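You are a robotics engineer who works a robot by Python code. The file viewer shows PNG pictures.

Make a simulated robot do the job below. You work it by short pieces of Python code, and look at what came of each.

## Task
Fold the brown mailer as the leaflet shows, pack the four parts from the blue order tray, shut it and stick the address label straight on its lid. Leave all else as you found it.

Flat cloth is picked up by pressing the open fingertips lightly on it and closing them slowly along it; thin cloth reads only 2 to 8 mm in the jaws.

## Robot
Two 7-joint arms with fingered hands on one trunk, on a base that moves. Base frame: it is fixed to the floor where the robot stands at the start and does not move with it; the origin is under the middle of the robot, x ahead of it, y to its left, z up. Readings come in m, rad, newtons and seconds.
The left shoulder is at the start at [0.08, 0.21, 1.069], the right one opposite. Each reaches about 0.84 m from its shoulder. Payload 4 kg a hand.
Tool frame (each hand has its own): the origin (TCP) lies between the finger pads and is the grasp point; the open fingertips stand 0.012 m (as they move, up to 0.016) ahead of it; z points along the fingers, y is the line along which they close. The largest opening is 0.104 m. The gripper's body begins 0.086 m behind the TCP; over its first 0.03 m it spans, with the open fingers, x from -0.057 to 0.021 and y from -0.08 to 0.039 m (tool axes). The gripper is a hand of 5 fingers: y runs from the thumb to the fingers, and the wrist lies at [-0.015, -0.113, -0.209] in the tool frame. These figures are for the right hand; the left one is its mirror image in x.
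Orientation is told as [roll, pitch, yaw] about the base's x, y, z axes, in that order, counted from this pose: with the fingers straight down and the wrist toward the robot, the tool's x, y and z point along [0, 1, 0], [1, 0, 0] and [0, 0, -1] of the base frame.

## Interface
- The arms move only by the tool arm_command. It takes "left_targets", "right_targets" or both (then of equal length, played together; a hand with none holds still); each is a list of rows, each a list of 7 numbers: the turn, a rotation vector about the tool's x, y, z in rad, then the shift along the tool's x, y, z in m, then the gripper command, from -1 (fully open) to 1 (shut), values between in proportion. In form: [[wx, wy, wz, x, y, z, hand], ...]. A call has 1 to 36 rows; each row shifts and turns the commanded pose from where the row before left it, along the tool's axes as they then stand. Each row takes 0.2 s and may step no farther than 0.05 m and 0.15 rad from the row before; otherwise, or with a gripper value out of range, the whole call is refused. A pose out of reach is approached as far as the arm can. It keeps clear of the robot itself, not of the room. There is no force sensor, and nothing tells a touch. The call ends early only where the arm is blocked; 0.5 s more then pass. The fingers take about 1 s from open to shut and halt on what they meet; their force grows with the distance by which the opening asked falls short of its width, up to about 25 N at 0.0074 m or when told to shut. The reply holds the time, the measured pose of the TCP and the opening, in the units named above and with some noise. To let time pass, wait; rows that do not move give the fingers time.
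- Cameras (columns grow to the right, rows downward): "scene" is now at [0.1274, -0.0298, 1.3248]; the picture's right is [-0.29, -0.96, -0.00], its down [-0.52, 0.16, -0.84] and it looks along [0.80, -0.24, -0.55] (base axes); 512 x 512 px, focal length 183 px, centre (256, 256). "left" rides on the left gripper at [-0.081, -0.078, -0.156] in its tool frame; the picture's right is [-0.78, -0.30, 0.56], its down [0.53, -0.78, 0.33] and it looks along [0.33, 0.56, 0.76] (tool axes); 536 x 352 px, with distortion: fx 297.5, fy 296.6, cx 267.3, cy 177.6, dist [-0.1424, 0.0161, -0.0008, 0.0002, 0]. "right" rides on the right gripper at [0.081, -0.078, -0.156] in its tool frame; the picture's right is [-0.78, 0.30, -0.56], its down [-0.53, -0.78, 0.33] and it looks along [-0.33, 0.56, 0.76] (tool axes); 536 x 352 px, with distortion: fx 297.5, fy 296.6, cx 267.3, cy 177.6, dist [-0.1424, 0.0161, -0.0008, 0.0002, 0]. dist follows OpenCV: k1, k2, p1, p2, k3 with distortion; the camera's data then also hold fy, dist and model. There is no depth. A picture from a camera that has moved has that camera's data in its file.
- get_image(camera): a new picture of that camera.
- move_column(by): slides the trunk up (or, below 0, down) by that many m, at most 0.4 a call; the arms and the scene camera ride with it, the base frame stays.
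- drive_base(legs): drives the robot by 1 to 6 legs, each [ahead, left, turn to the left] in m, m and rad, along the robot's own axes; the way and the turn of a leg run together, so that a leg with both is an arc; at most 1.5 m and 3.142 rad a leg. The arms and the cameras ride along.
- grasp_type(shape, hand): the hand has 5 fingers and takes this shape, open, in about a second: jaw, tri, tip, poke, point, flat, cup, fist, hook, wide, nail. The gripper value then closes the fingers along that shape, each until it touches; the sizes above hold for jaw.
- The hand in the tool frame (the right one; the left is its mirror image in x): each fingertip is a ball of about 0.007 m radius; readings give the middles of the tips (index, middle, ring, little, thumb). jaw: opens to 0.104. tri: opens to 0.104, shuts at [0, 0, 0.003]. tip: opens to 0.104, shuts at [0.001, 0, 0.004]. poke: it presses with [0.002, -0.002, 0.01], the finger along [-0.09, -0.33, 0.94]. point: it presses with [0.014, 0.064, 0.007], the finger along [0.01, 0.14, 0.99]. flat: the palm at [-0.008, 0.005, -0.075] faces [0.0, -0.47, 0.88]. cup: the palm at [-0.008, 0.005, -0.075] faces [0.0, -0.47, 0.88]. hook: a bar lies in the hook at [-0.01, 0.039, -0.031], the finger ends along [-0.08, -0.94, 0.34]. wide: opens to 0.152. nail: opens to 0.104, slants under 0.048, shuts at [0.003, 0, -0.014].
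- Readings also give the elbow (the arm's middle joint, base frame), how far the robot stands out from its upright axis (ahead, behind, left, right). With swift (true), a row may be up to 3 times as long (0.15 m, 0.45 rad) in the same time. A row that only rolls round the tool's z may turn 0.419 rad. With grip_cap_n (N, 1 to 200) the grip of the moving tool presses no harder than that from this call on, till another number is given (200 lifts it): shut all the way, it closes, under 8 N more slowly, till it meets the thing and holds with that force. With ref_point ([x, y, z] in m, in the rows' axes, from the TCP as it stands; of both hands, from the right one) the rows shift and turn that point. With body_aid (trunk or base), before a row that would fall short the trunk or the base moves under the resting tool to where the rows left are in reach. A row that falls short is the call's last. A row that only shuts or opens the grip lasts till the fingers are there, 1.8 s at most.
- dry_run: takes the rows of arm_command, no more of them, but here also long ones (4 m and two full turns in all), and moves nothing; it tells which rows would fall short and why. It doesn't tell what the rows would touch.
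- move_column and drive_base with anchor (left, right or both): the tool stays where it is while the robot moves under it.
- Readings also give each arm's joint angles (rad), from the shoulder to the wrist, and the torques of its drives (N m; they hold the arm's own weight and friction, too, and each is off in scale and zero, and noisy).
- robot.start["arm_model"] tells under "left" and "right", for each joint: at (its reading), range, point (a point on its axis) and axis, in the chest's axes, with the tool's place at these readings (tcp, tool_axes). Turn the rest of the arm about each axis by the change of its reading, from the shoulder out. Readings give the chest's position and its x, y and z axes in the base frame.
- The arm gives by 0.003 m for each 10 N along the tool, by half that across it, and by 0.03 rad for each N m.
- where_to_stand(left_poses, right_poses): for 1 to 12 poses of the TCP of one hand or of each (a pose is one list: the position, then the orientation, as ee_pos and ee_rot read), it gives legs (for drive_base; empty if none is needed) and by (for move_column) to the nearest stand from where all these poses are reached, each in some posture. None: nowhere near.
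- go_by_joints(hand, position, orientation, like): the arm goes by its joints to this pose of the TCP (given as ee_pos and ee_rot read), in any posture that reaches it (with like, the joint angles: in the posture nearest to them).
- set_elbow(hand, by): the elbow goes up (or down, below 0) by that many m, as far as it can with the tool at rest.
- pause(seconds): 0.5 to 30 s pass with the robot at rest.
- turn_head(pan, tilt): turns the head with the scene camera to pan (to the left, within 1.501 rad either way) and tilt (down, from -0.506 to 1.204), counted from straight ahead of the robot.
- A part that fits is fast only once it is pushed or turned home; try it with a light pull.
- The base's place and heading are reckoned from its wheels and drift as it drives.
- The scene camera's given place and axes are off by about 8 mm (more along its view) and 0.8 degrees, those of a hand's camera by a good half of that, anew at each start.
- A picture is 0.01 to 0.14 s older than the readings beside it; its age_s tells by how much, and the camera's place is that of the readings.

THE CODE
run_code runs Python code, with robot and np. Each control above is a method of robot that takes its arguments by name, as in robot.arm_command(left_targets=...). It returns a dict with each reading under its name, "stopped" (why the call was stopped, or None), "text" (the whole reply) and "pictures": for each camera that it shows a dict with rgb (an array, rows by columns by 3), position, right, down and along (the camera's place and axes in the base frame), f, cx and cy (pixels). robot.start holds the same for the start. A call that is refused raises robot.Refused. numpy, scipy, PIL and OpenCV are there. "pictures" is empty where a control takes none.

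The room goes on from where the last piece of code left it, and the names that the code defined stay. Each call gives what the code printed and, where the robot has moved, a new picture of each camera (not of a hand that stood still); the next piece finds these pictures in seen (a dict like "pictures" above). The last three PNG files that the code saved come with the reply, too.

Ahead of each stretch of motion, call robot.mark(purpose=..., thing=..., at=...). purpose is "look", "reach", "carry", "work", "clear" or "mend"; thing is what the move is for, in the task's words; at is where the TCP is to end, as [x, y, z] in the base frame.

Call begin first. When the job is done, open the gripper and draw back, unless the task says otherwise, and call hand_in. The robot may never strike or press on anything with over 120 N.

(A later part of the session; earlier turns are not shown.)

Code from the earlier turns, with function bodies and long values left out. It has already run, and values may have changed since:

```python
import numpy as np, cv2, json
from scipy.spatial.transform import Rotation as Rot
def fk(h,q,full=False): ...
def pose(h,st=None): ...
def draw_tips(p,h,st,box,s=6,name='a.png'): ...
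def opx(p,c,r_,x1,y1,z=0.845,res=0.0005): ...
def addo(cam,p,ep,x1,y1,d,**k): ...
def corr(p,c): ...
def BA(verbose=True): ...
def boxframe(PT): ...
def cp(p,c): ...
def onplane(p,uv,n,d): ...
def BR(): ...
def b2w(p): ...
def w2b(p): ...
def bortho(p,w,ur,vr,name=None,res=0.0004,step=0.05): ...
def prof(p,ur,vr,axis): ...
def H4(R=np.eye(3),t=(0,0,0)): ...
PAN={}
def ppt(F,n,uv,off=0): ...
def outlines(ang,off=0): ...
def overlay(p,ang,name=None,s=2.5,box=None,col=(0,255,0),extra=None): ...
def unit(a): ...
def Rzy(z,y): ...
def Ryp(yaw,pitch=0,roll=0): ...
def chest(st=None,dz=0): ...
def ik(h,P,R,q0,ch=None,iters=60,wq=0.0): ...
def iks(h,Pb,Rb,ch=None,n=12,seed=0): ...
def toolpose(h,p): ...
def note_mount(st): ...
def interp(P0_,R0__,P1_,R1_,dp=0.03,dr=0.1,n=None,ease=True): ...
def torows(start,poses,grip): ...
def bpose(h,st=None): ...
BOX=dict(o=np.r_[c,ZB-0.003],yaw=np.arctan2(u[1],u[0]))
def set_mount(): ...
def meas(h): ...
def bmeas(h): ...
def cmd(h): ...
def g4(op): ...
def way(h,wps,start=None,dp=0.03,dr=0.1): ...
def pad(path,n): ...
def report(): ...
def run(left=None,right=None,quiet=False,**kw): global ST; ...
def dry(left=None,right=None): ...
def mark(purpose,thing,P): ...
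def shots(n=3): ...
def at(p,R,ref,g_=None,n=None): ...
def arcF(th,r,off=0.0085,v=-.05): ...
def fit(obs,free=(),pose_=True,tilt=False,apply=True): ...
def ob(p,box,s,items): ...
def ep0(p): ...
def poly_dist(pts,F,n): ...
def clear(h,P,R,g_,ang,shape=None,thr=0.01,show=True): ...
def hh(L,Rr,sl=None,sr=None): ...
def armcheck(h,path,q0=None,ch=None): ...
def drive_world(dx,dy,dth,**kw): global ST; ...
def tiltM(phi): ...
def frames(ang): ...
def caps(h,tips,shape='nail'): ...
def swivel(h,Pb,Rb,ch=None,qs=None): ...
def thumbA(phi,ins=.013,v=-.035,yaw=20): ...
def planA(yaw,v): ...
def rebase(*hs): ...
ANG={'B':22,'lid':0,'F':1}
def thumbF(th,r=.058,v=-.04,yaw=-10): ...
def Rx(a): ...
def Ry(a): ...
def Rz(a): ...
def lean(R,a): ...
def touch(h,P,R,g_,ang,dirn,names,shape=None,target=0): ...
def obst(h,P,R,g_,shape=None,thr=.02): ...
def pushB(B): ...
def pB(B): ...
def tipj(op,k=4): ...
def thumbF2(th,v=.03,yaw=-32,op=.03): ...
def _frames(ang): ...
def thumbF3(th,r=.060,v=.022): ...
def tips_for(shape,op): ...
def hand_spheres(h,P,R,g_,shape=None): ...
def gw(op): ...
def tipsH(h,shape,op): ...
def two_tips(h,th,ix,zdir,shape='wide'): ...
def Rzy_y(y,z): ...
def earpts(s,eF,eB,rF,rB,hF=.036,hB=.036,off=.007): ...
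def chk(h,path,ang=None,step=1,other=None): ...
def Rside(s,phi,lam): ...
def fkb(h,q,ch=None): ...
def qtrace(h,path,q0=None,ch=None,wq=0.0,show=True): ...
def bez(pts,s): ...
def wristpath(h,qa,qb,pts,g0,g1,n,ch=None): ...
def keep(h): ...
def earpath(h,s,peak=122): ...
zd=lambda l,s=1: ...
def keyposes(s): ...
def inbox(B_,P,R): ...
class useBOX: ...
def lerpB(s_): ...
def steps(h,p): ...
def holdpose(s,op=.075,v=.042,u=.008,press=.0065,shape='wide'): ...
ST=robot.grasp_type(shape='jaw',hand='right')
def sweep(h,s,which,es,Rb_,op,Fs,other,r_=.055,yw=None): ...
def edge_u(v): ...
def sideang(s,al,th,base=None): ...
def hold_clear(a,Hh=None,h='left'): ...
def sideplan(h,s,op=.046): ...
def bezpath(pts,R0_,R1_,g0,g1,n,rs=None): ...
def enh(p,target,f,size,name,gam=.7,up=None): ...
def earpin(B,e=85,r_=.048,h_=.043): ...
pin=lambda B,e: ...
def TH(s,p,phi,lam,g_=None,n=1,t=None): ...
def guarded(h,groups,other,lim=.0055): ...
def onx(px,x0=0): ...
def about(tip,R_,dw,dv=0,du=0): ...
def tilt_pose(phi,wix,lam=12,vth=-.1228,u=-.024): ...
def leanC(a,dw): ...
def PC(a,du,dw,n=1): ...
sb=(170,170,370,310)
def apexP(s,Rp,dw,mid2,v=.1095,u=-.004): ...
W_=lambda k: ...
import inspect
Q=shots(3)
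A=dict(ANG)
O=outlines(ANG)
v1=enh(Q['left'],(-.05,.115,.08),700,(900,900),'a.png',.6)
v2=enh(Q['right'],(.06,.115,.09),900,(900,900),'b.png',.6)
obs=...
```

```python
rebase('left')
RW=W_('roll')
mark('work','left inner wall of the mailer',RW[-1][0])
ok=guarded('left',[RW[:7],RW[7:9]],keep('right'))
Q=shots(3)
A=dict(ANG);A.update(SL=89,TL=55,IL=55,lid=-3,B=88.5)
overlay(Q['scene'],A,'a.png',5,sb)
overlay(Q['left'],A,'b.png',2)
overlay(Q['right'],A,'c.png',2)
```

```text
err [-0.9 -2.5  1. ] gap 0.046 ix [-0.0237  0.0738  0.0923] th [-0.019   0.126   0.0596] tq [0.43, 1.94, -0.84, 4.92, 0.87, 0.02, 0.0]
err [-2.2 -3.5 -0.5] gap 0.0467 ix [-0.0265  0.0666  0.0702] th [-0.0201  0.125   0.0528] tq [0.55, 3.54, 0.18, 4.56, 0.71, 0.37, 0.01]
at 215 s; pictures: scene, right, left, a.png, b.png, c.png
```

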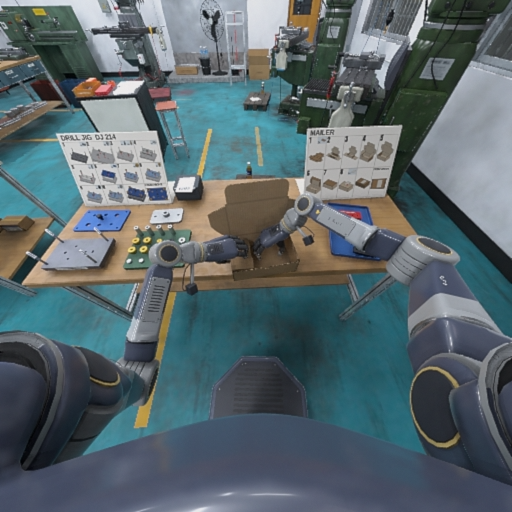

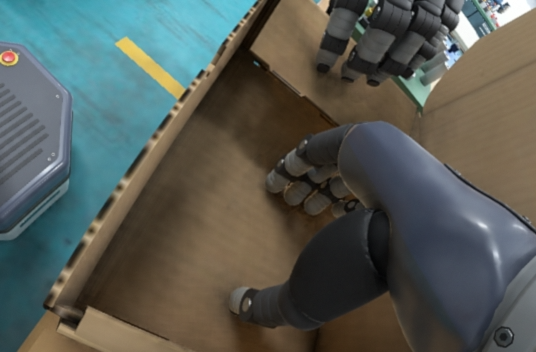

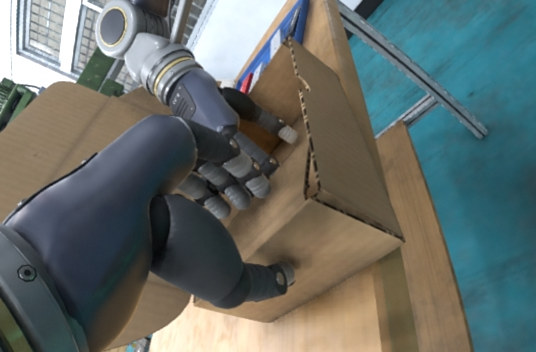

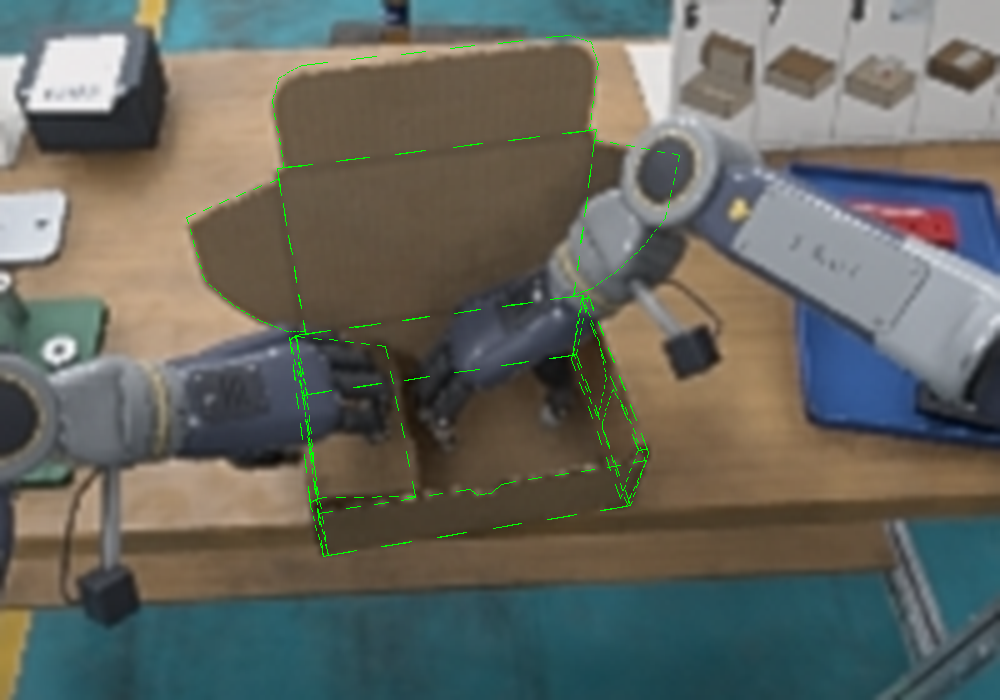

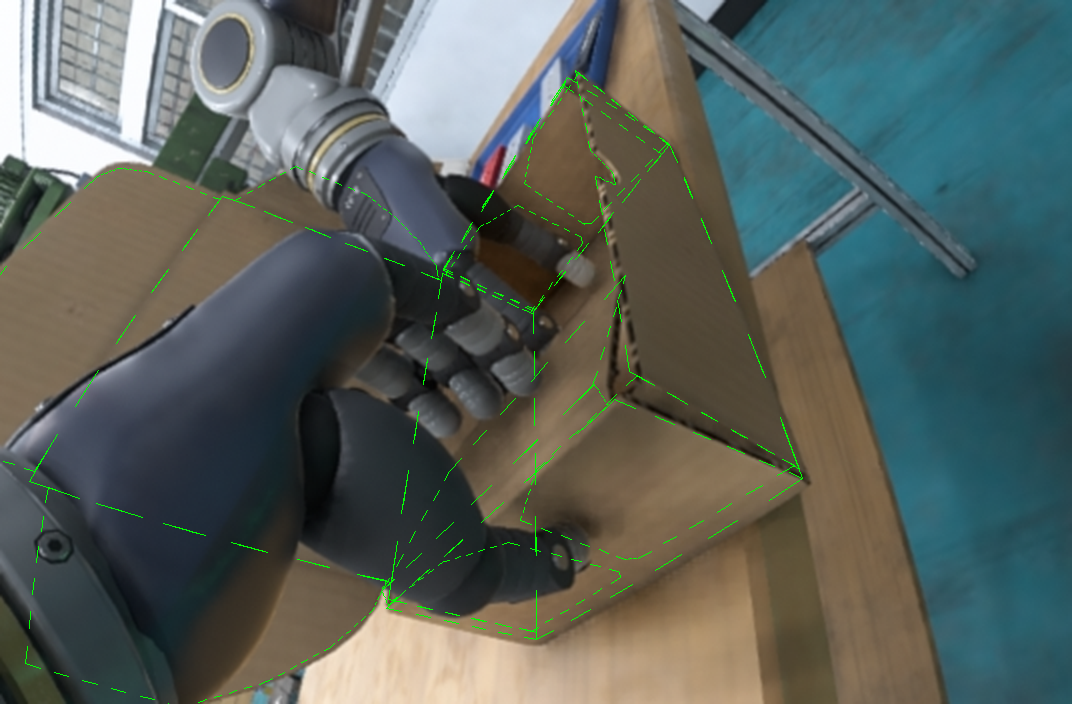

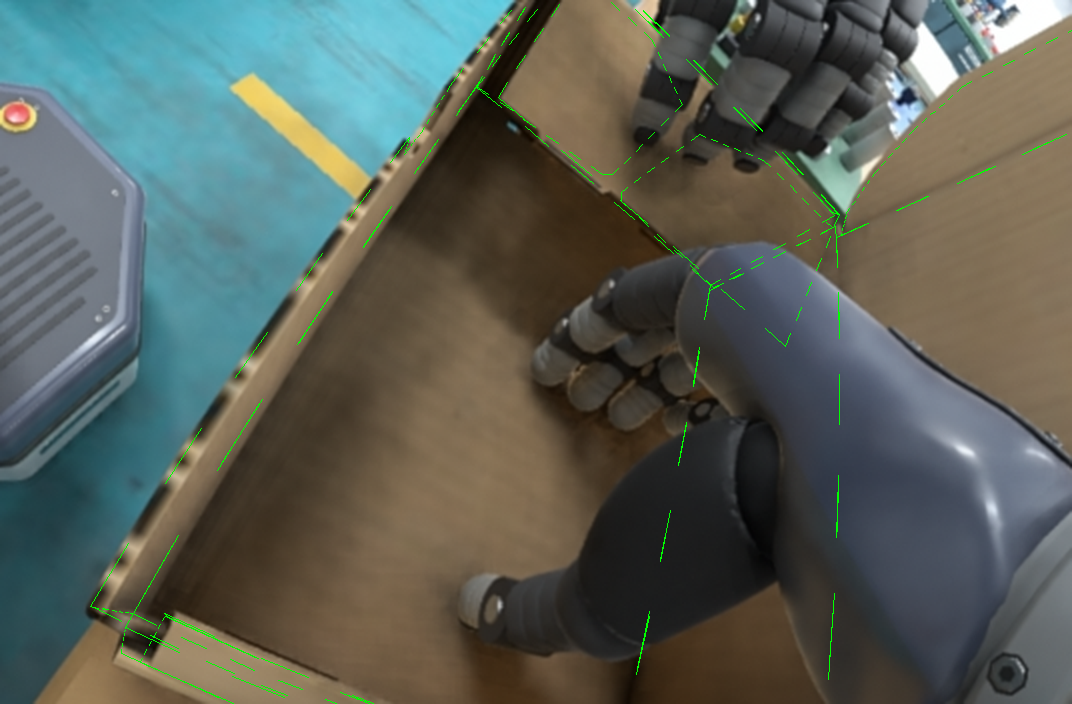

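```python
rebase('left')
ok=guarded('left',[RW[9:11]],keep('right'))
Q=shots(3)
ANG.update(SL=90,TL=67,IL=67,lid=-3,B=88.5)
overlay(Q['left'],ANG,'a.png',2)
overlay(Q['right'],ANG,'b.png',2)
v1=enh(Q['left'],(-.07,.1,.05),900,(900,900),'c.png',.6)
```

```text
err [1.  1.9 2. ] gap 0.0463 ix [-0.0231  0.0698  0.0465] th [-0.0166  0.1302  0.0456] tq [0.99, 4.96, 0.71, 3.78, 0.08, 0.34, 0.02]
at 216 s; pictures: scene, right, left, a.png, b.png, c.png
```

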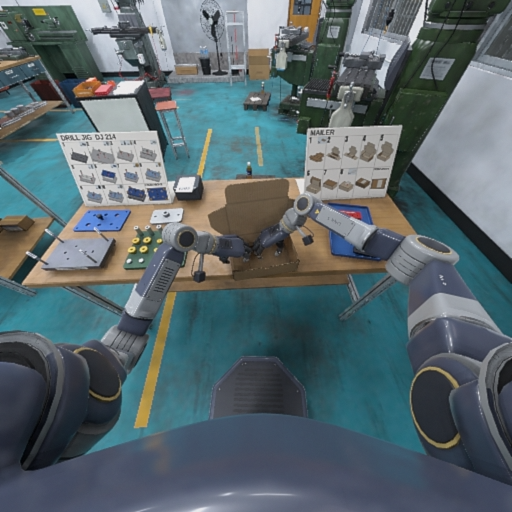

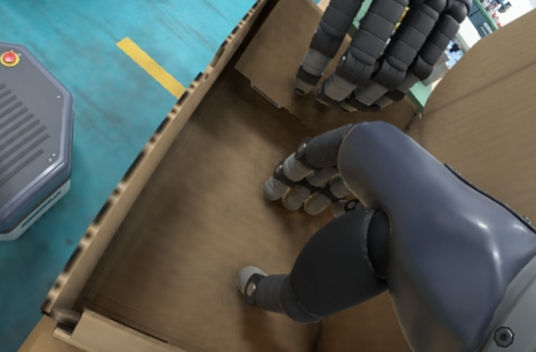

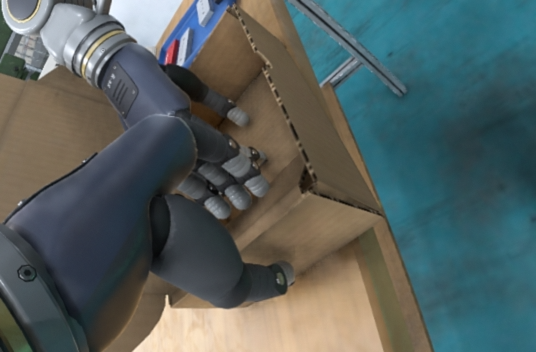

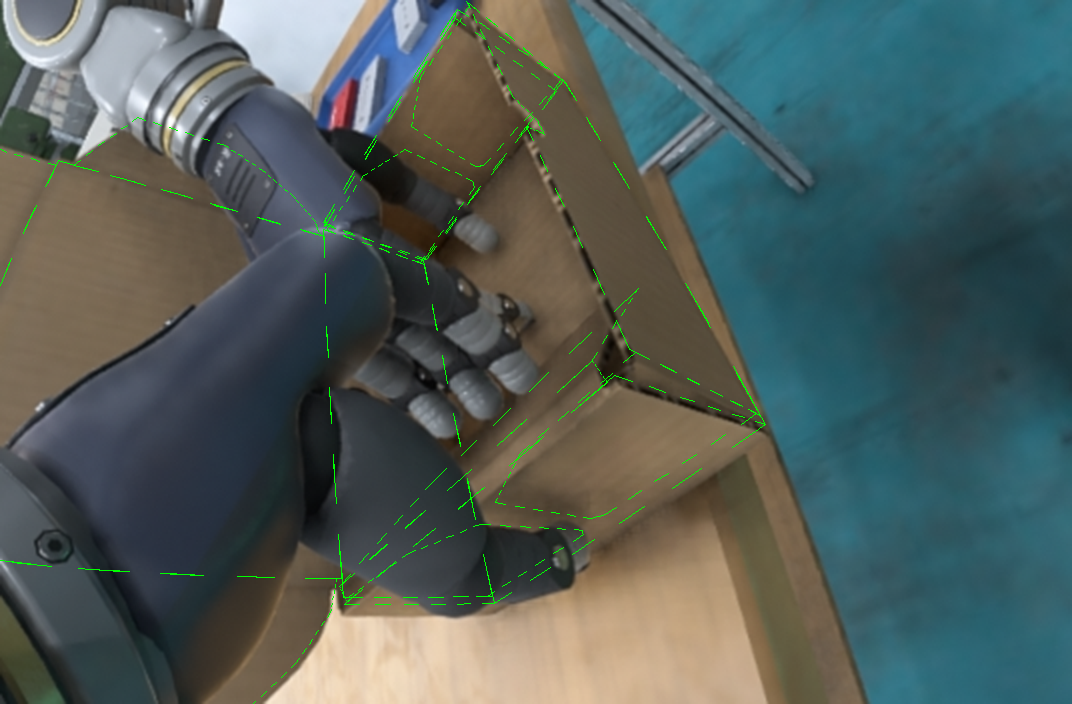

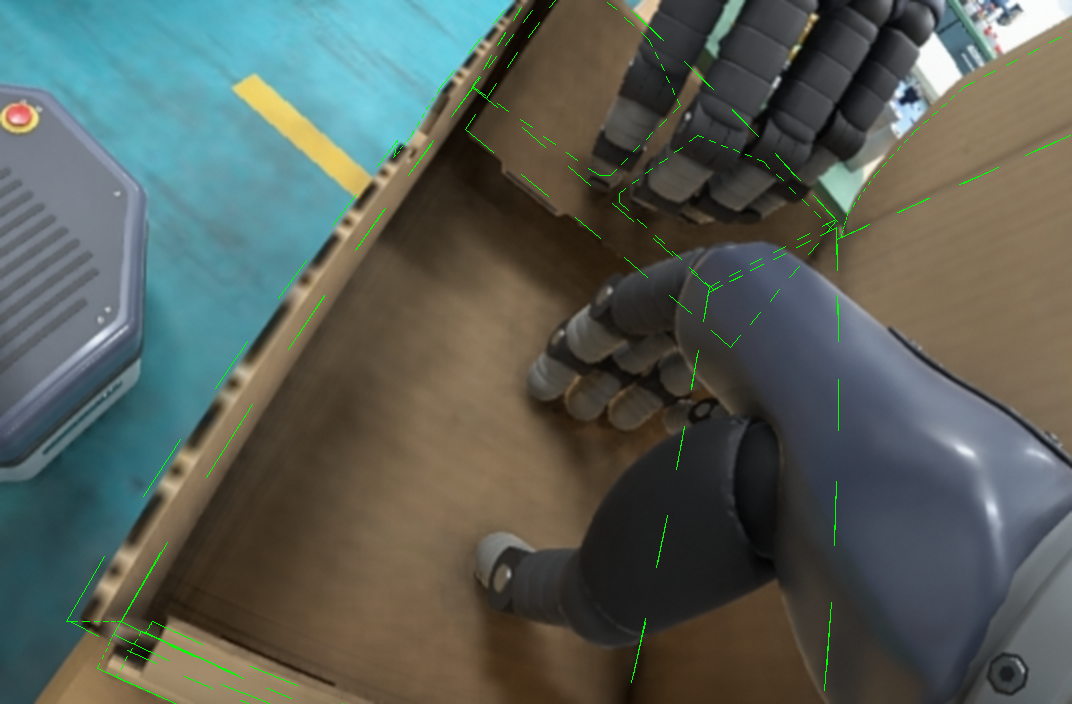

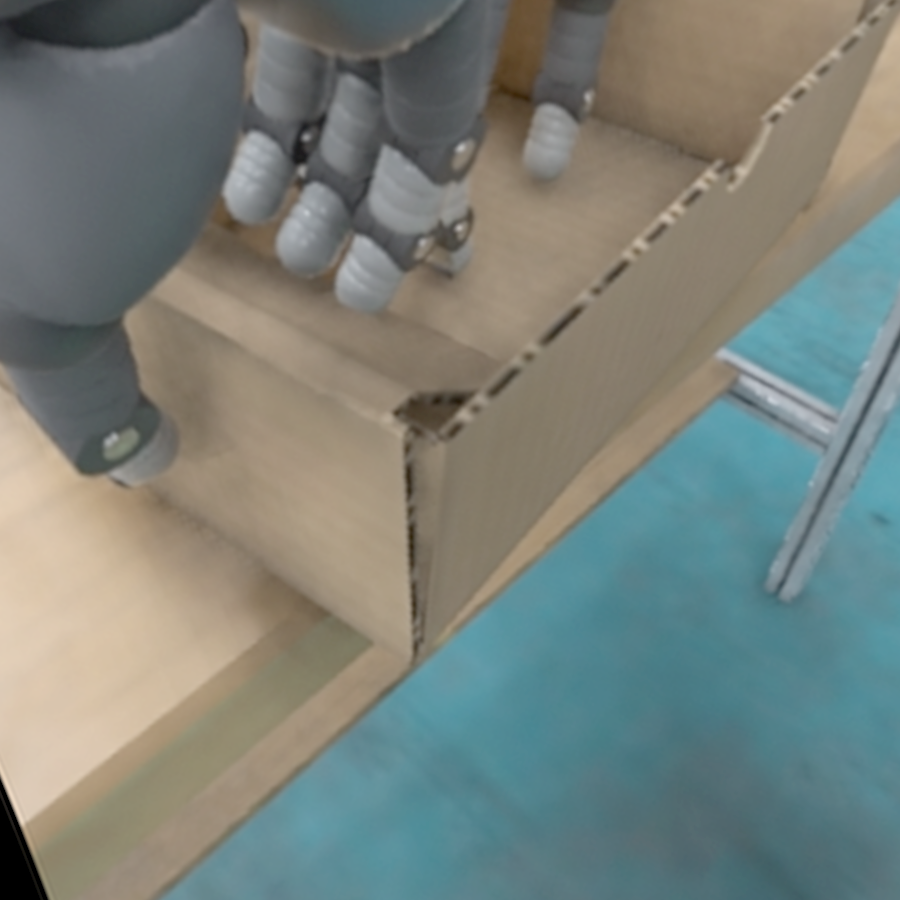

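```python
report()
v2=enh(Q['right'],(-.03,.085,.03),1100,(900,900),'a.png',.55)
v3=enh(Q['right'],(-.07,-.1,.06),900,(700,700),'b.png',.6)
v4=enh(Q['left'],(.0,-.0,.04),500,(1000,1000),'c.png',.6)
```

```text
left tcp [-0.0178  0.099   0.0502] err mm [1.  1.9 2. ] rot [ 0.1  0.2 -0.1] gap 0.0463 ix [-0.0231  0.0698  0.0465] th [-0.0166  0.1302  0.0456]
    q [0.794, 0.567, -1.079, 1.758, 0.962, -1.354, -0.955] tq [0.99, 4.96, 0.71, 3.78, 0.08, 0.34, 0.02] elb [-0.26  0.4   0.11]
right tcp [ 0.0074 -0.0292  0.0132] err mm [2.5 2.2 6.5] rot [-0.1 -0.4  0.3] gap 0.0523 ix [0.001  0.0044 0.0092] th [ 0.0074 -0.0573  0.0105]
    q [0.382, 1.22, -1.536, 1.004, -1.262, 1.18, 1.827] tq [0.4, 8.26, -0.5, -0.35, -1.03, 0.04, -0.12] elb [-0.24 -0.29  0.27]
at 216 s; pictures: a.png, b.png, c.png
```

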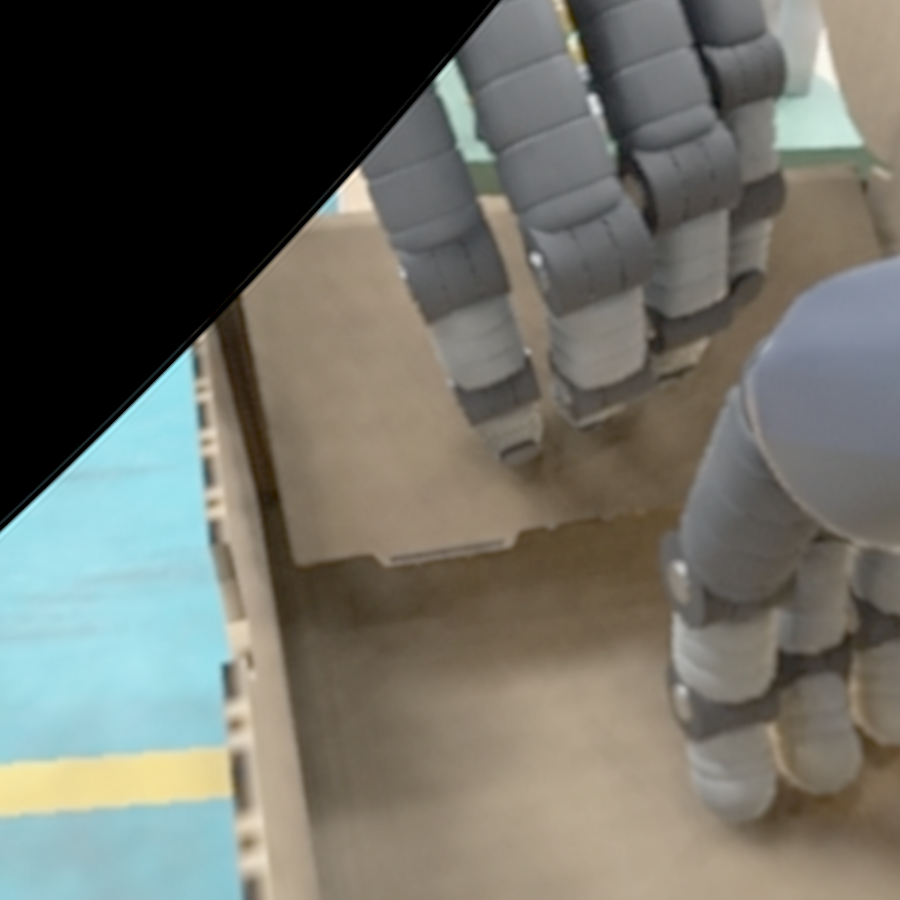

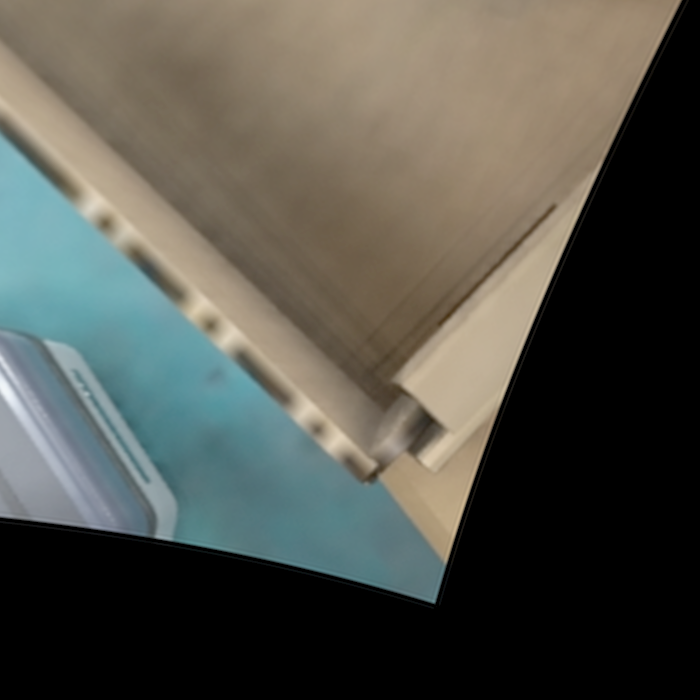

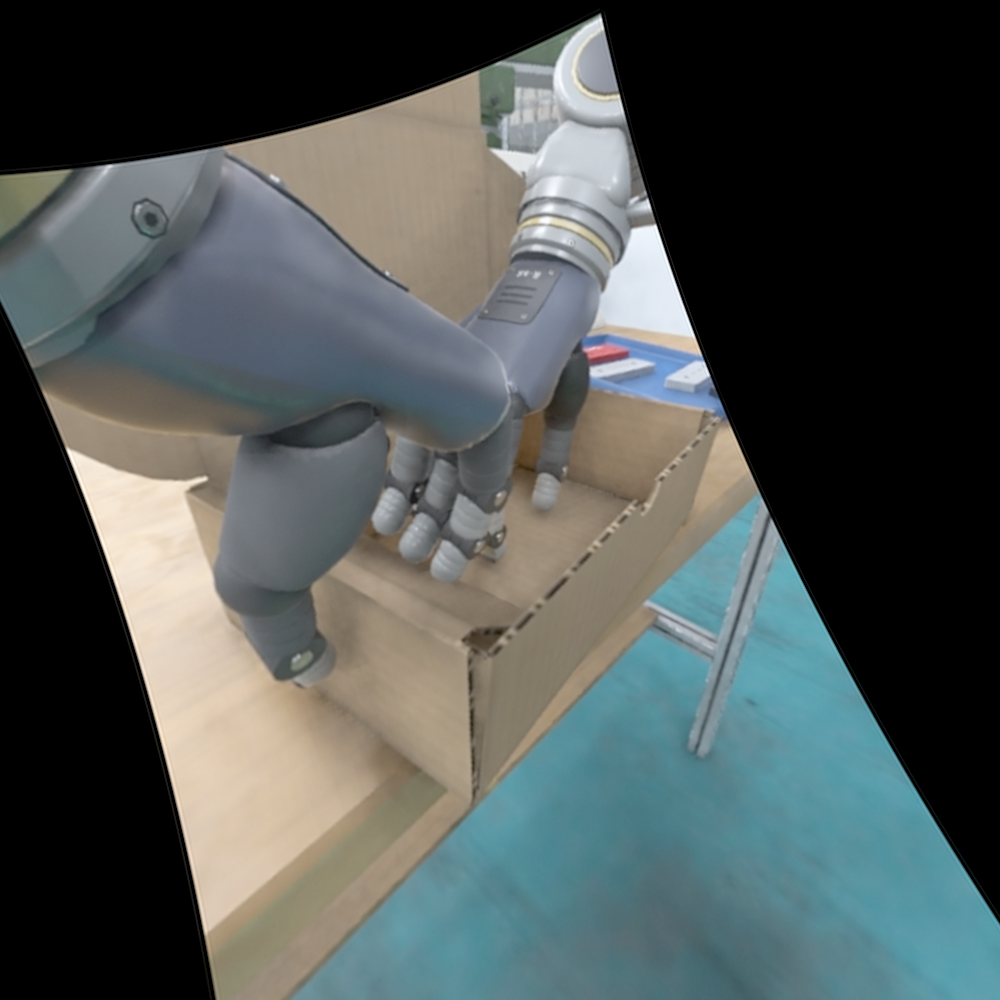

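```python
obs=[(v1,np.array([416,658.]),'SL',(-.0746,.1165),0),(v1,np.array([408,430.]),'SL',(-.0746,.187),0),(v1,np.array([447,437.]),'F',(-.146,.112),0),
(v1,np.array([722,165.]),'F',(-.146,.011),0),(v1,np.array([769,121.]),'F',(-.146,-.011),0),(v3,np.array([370,471.]),'F',(-.146,-.112),0),(v4,np.array([716,420.]),'F',(-.146,-.112),0),
(v2,np.array([298,565.]),'IL',(-.0685,.263),-.0013),(v4,np.array([187,492.]),'SL',(.0746,.187),-.0013),(v1,np.array([402,409.]),'IL',(-.0715,.1935),0),(v4,np.array([239,622.]),'SL',(.0746,.1165),-.0013)]
fit(obs,('SL','TL','IL','F'),apply=True)
print(BOX);report()
overlay(v2,ANG,'a.png',1);overlay(v4,ANG,'b.png',1)
```

```text
shift mm (box) [ 1.9  2.4 -0. ] dyaw 0.47 tilt [-0. -0.] {'SL': np.float64(89.9), 'TL': np.float64(119.5), 'IL': np.float64(6.7), 'F': np.float64(84.9)} res [-0.5 -2.7 -6.  -4.   1.8 -4.6  3.7 -6.  -2.6 -2.2 -3.6 -1.8  2.8 -5.4
 -3.  -0.1 -2.8  1.8  7.4  2.3 -9.2 -1.4]
{'o': array([ 0.63468076, -0.26167791,  0.84990399]), 'yaw': np.float64(0.10585433499803047)}
left tcp [-0.0189  0.0968  0.0502] err mm [1.  1.9 2. ] rot [ 0.1  0.2 -0.1] gap 0.0463 ix [-0.0244  0.0676  0.0465] th [-0.0175  0.128   0.0456]
    q [0.794, 0.567, -1.079, 1.758, 0.962, -1.354, -0.955] tq [0.99, 4.96, 0.71, 3.78, 0.08, 0.34, 0.02] elb [-0.26  0.4   0.11]
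right tcp [ 0.0052 -0.0316  0.0132] err mm [2.5 2.2 6.5] rot [-0.1 -0.4  0.3] gap 0.0523 ix [-0.0009  0.002   0.0092] th [ 0.005  -0.0597  0.0105]
    q [0.382, 1.22, -1.536, 1.004, -1.262, 1.18, 1.827] tq [0.4, 8.26, -0.5, -0.35, -1.03, 0.04, -0.12] elb [-0.25 -0.29  0.27]
at 216 s; pictures: a.png, b.png
```

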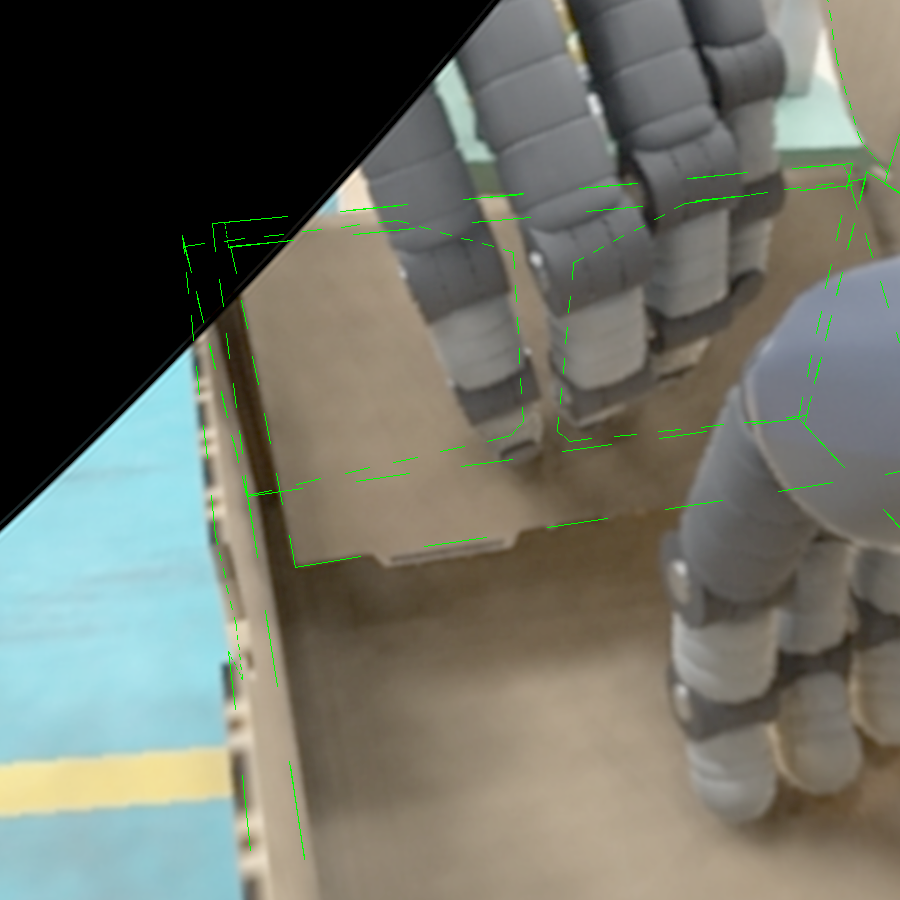

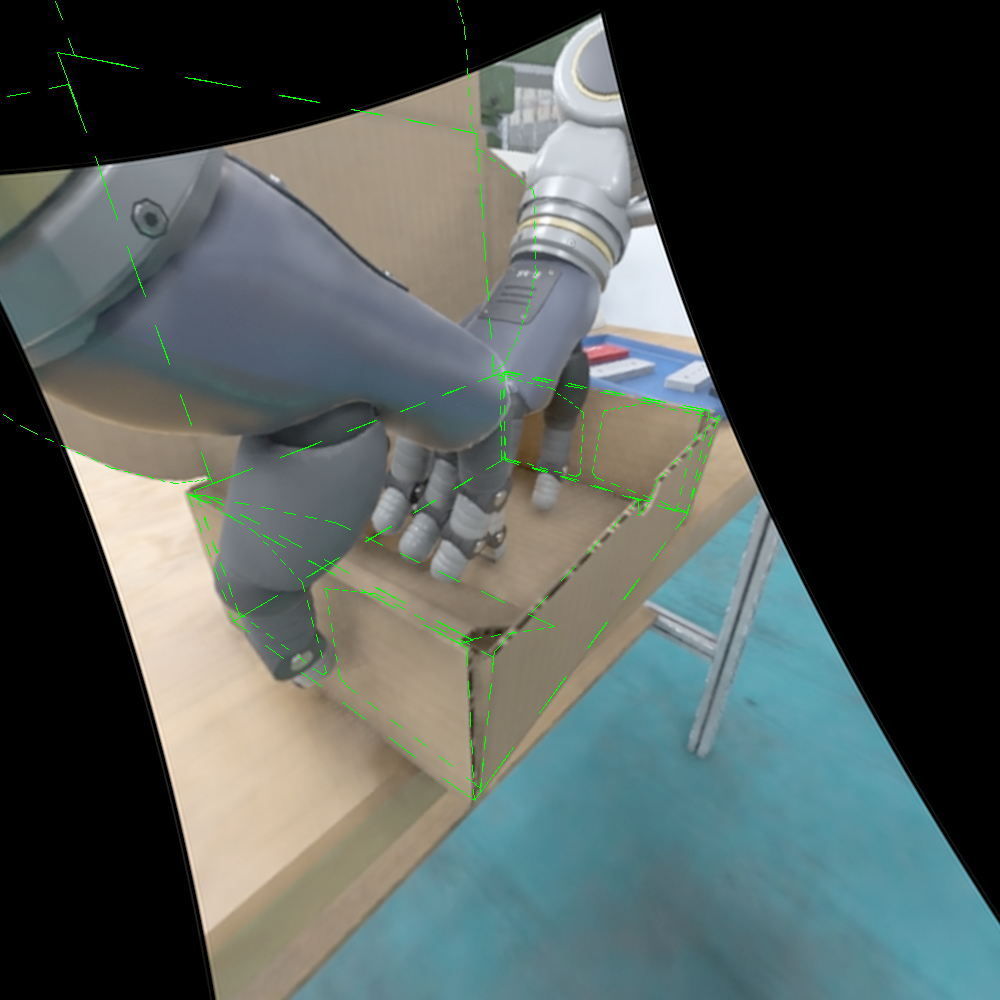

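```python
ANG.update(TL=55,IL=75,SL=90)
rebase('left')
P,R_=cmd('left')
print(np.round(Rot.from_matrix(R_@Rside(1,0,0).T).as_euler('xyz',degrees=True),1))
w1=(np.array([-.017,.1045,.042]),R_,gw(.029),3)
w2=(np.array([-.016,.1115,.034]),R_,gw(.016),3)
mark('work','left inner wall of the mailer',w2[0])
ok=guarded('left',[[w1,w2,(w2[0],R_,gw(.016),1)]],keep('right'))
report()
Q=shots(3)
v2=enh(Q['right'],(-.01,.105,.02),1500,(1000,800),'a.png',.5)
v1=enh(Q['left'],(-.07,.11,.06),1100,(900,900),'b.png',.6)
```

```text
[ -4.  -14.7   0.5]
err [ 0.1 -2.  -1.2] gap 0.0247 ix [-0.0209  0.0886  0.0286] th [-0.0152  0.1222  0.0307] tq [1.94, 6.37, 1.58, 3.03, -0.68, 0.08, -0.02]
left tcp [-0.0159  0.1095  0.0328] err mm [ 0.1 -2.  -1.2] rot [-0.3 -0.1 -0.2] gap 0.0247 ix [-0.0209  0.0886  0.0286] th [-0.0152  0.1222  0.0307]
    q [0.855, 0.52, -1.089, 1.733, 0.969, -1.346, -1.047] tq [1.94, 6.37, 1.58, 3.03, -0.68, 0.08, -0.02] elb [-0.28  0.4   0.11]
right tcp [ 0.0044 -0.0336  0.0131] err mm [1.7 0.1 6.4] rot [-0.3 -0.4  0.2] gap 0.0592 ix [-0.0013  0.0026  0.0098] th [ 0.0037 -0.069   0.0108]
    q [0.382, 1.222, -1.538, 1.004, -1.264, 1.18, 1.831] tq [0.36, 8.3, -0.38, -0.1, -0.83, 0.03, -0.1] elb [-0.25 -0.29  0.27]
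at 218 s; pictures: scene, right, left, a.png, b.png
```

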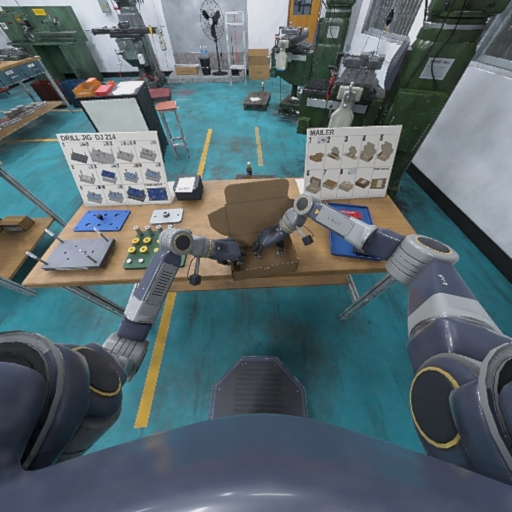

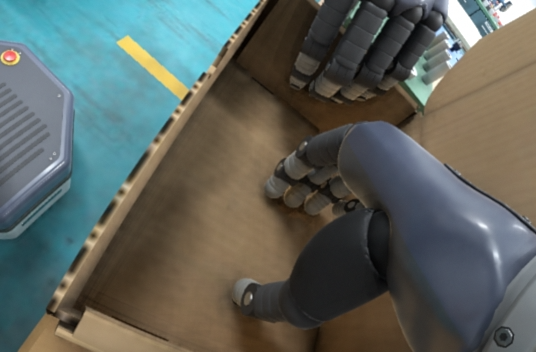

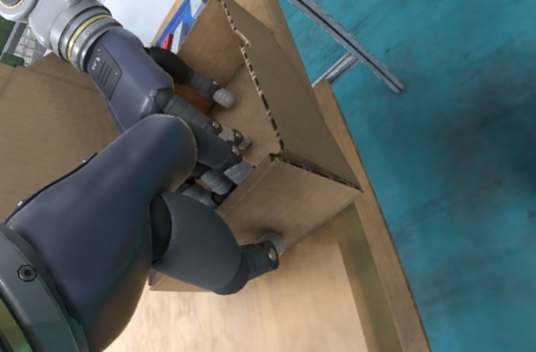

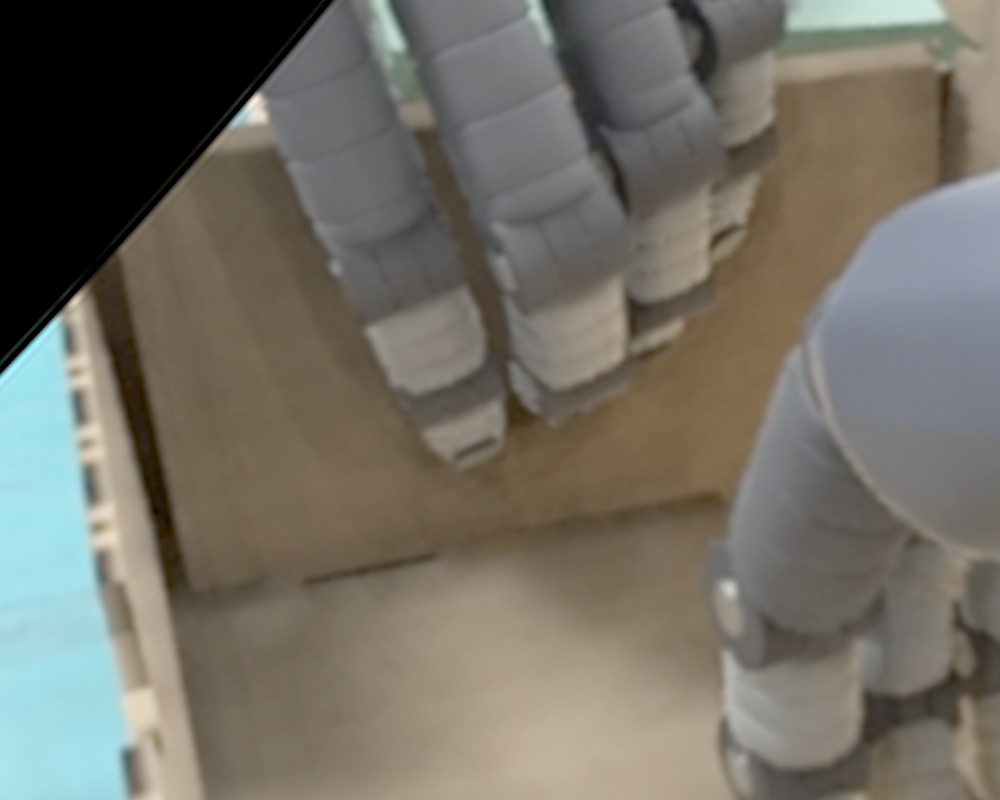

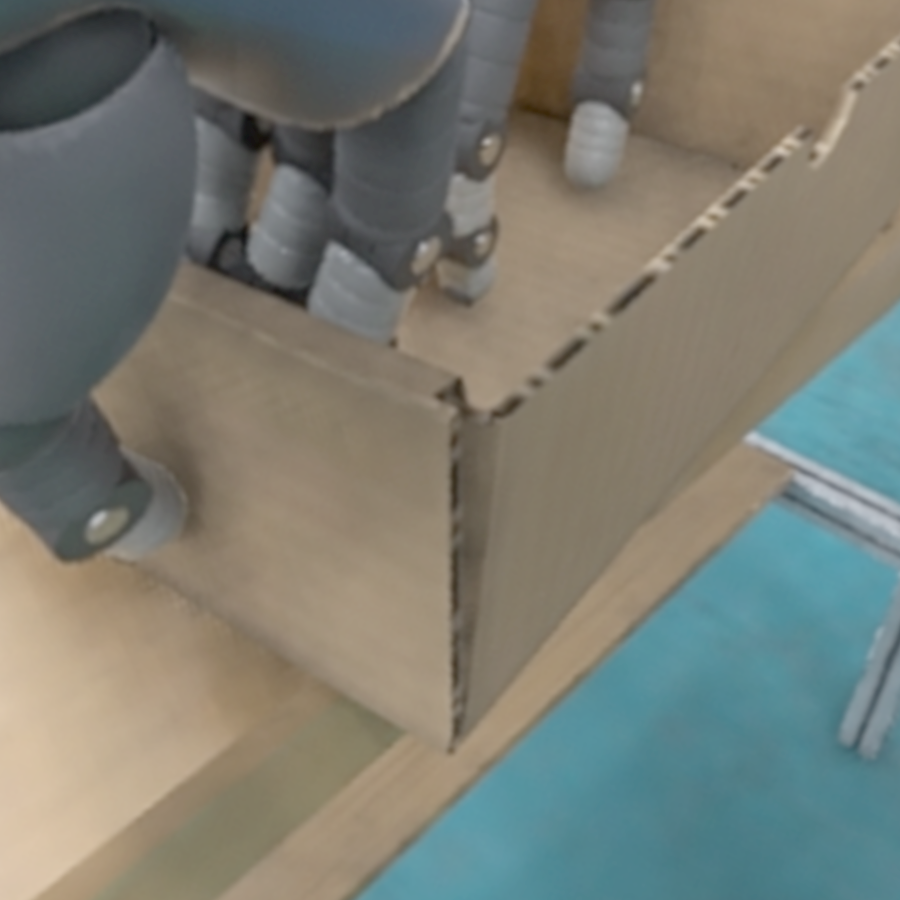

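```python
obs=[(v1,np.array([455,746.]),'SL',(-.0746,.1165),0),(v1,np.array([456,412.]),'SL',(-.0746,.187),0),(v1,np.array([499,412.]),'F',(-.146,.112),0),
(v1,np.array([806,131.]),'F',(-.146,.011),0),(v1,np.array([853,84.]),'F',(-.146,-.011),0),
(v2,np.array([187,588.]),'IL',(-.0685,.263),-.0013),(v1,np.array([459,381.]),'IL',(-.0715,.1945),0),(v2,np.array([937,68.]),'IL',(.0715,.1945),-.0013)]
fit(obs,('SL','TL','IL','F'),apply=True)
print(BOX);report()
F_=frames(ANG);print('IL bottom',ppt(F_,'IL',(0,.263)),'top',ppt(F_,'IL',(0,.1935)))
overlay(v2,ANG,'a.png',1,extra=[(-.055,.107,.003),(-.0245,.107,.003),(-.055,.111,.003),(-.0245,.111,.003)]);overlay(v1,ANG,'b.png',1)
```

```text
shift mm (box) [-2.5 -0.5 -0. ] dyaw -0.91 tilt [-0.  0.] {'SL': np.float64(89.3), 'TL': np.float64(99.7), 'IL': np.float64(24.3), 'F': np.float64(87.2)} res [ 0.5  4.9 -2.7  1.5 -2.5 -3.9  4.6 -4.3  1.3  3.6  6.8 -0.3  7.7  4.8
  2.7 -5. ]
{'o': array([ 0.63220939, -0.26246492,  0.84990399]), 'yaw': np.float64(0.08998578930290249)}
left tcp [-0.0151  0.1098  0.0328] err mm [ 0.2 -2.  -1.2] rot [-0.3 -0.1 -0.2] gap 0.0247 ix [-0.0198  0.0888  0.0286] th [-0.0146  0.1225  0.0307]
    q [0.855, 0.52, -1.089, 1.733, 0.969, -1.346, -1.047] tq [1.94, 6.37, 1.58, 3.03, -0.68, 0.08, -0.02] elb [-0.28  0.39  0.11]
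right tcp [ 0.0075 -0.033   0.0131] err mm [1.7 0.2 6.4] rot [-0.3 -0.4  0.2] gap 0.0592 ix [0.0012 0.0031 0.0098] th [ 0.0073 -0.0684  0.0108]
    q [0.382, 1.222, -1.538, 1.004, -1.264, 1.18, 1.831] tq [0.36, 8.3, -0.38, -0.1, -0.83, 0.03, -0.1] elb [-0.24 -0.29  0.27]
IL bottom [0.         0.05171104 0.03395719] top [0.         0.10982368 0.07207766]
at 218 s; pictures: a.png, b.png
```

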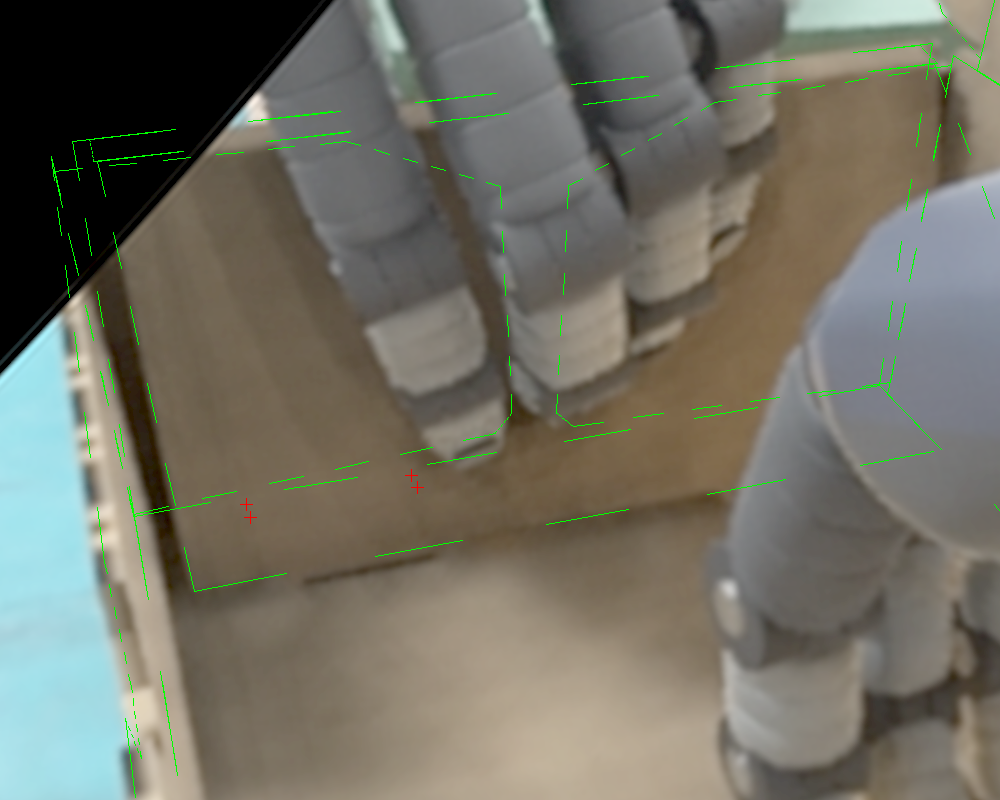

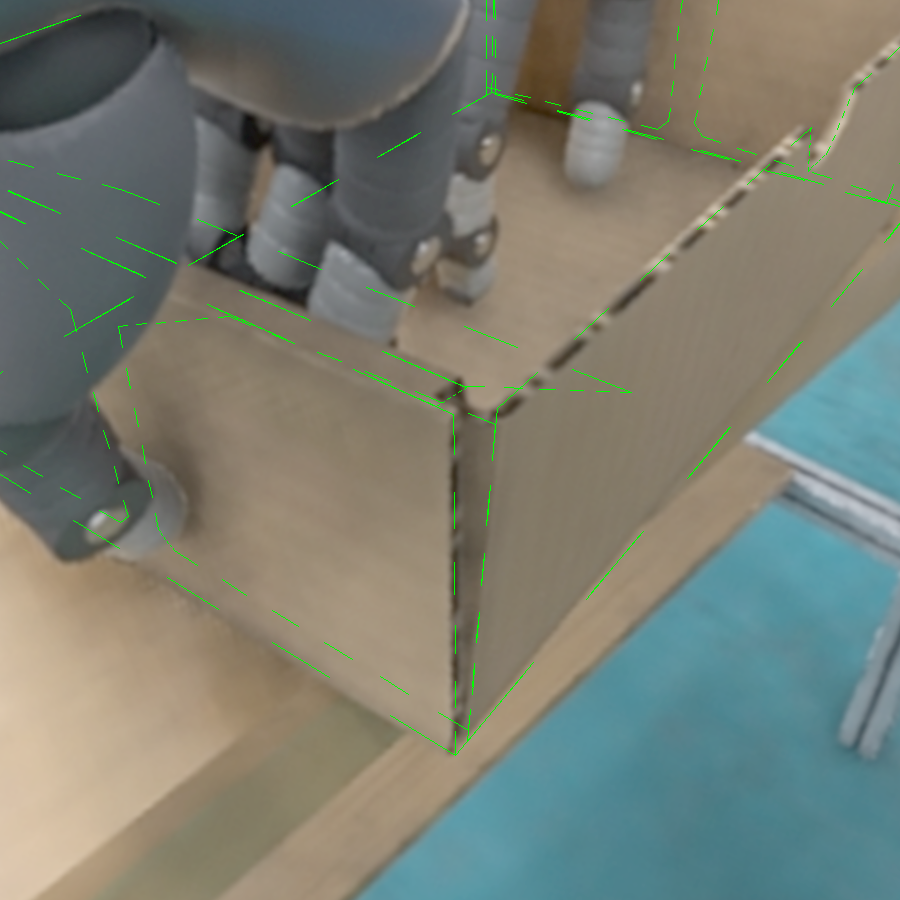

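```python
ANG.update(TL=60,IL=108)
rebase('left')
P,R_=cmd('left')
w1=(P+[0,.0085,0],R_,gw(.011),3)
ok=guarded('left',[[w1,(w1[0],R_,gw(.011),1)]],keep('right'))
report()
Q=shots(3)
v2=enh(Q['right'],(-.01,.105,.02),1500,(1000,800),'a.png',.5)
v1=enh(Q['left'],(-.07,.11,.06),1100,(900,900),'b.png',.6)
```

```text
err [-0.2 -1.8 -0.1] gap 0.0219 ix [-0.02    0.0956  0.0287] th [-0.0157  0.1271  0.0306] tq [2.97, 6.22, 1.88, 3.23, -0.91, -0.27, -0.05]
left tcp [-0.0153  0.1165  0.0328] err mm [-0.2 -1.8 -0.1] rot [-0.3  0.  -0. ] gap 0.0219 ix [-0.02    0.0956  0.0287] th [-0.0157  0.1271  0.0306]
    q [0.892, 0.527, -1.108, 1.737, 0.99, -1.347, -1.063] tq [2.97, 6.22, 1.88, 3.23, -0.91, -0.27, -0.05] elb [-0.28  0.4   0.11]
right tcp [ 0.0076 -0.0328  0.0126] err mm [1.9 0.4 5.9] rot [-0.4 -0.4  0.2] gap 0.0622 ix [0.0013 0.007  0.0088] th [ 0.0061 -0.0692  0.0096]
    q [0.38, 1.22, -1.539, 1.005, -1.265, 1.176, 1.834] tq [1.74, 8.88, -0.61, -0.73, -1.26, 0.19, -0.12] elb [-0.24 -0.29  0.27]
at 219 s; pictures: scene, right, left, a.png, b.png
```

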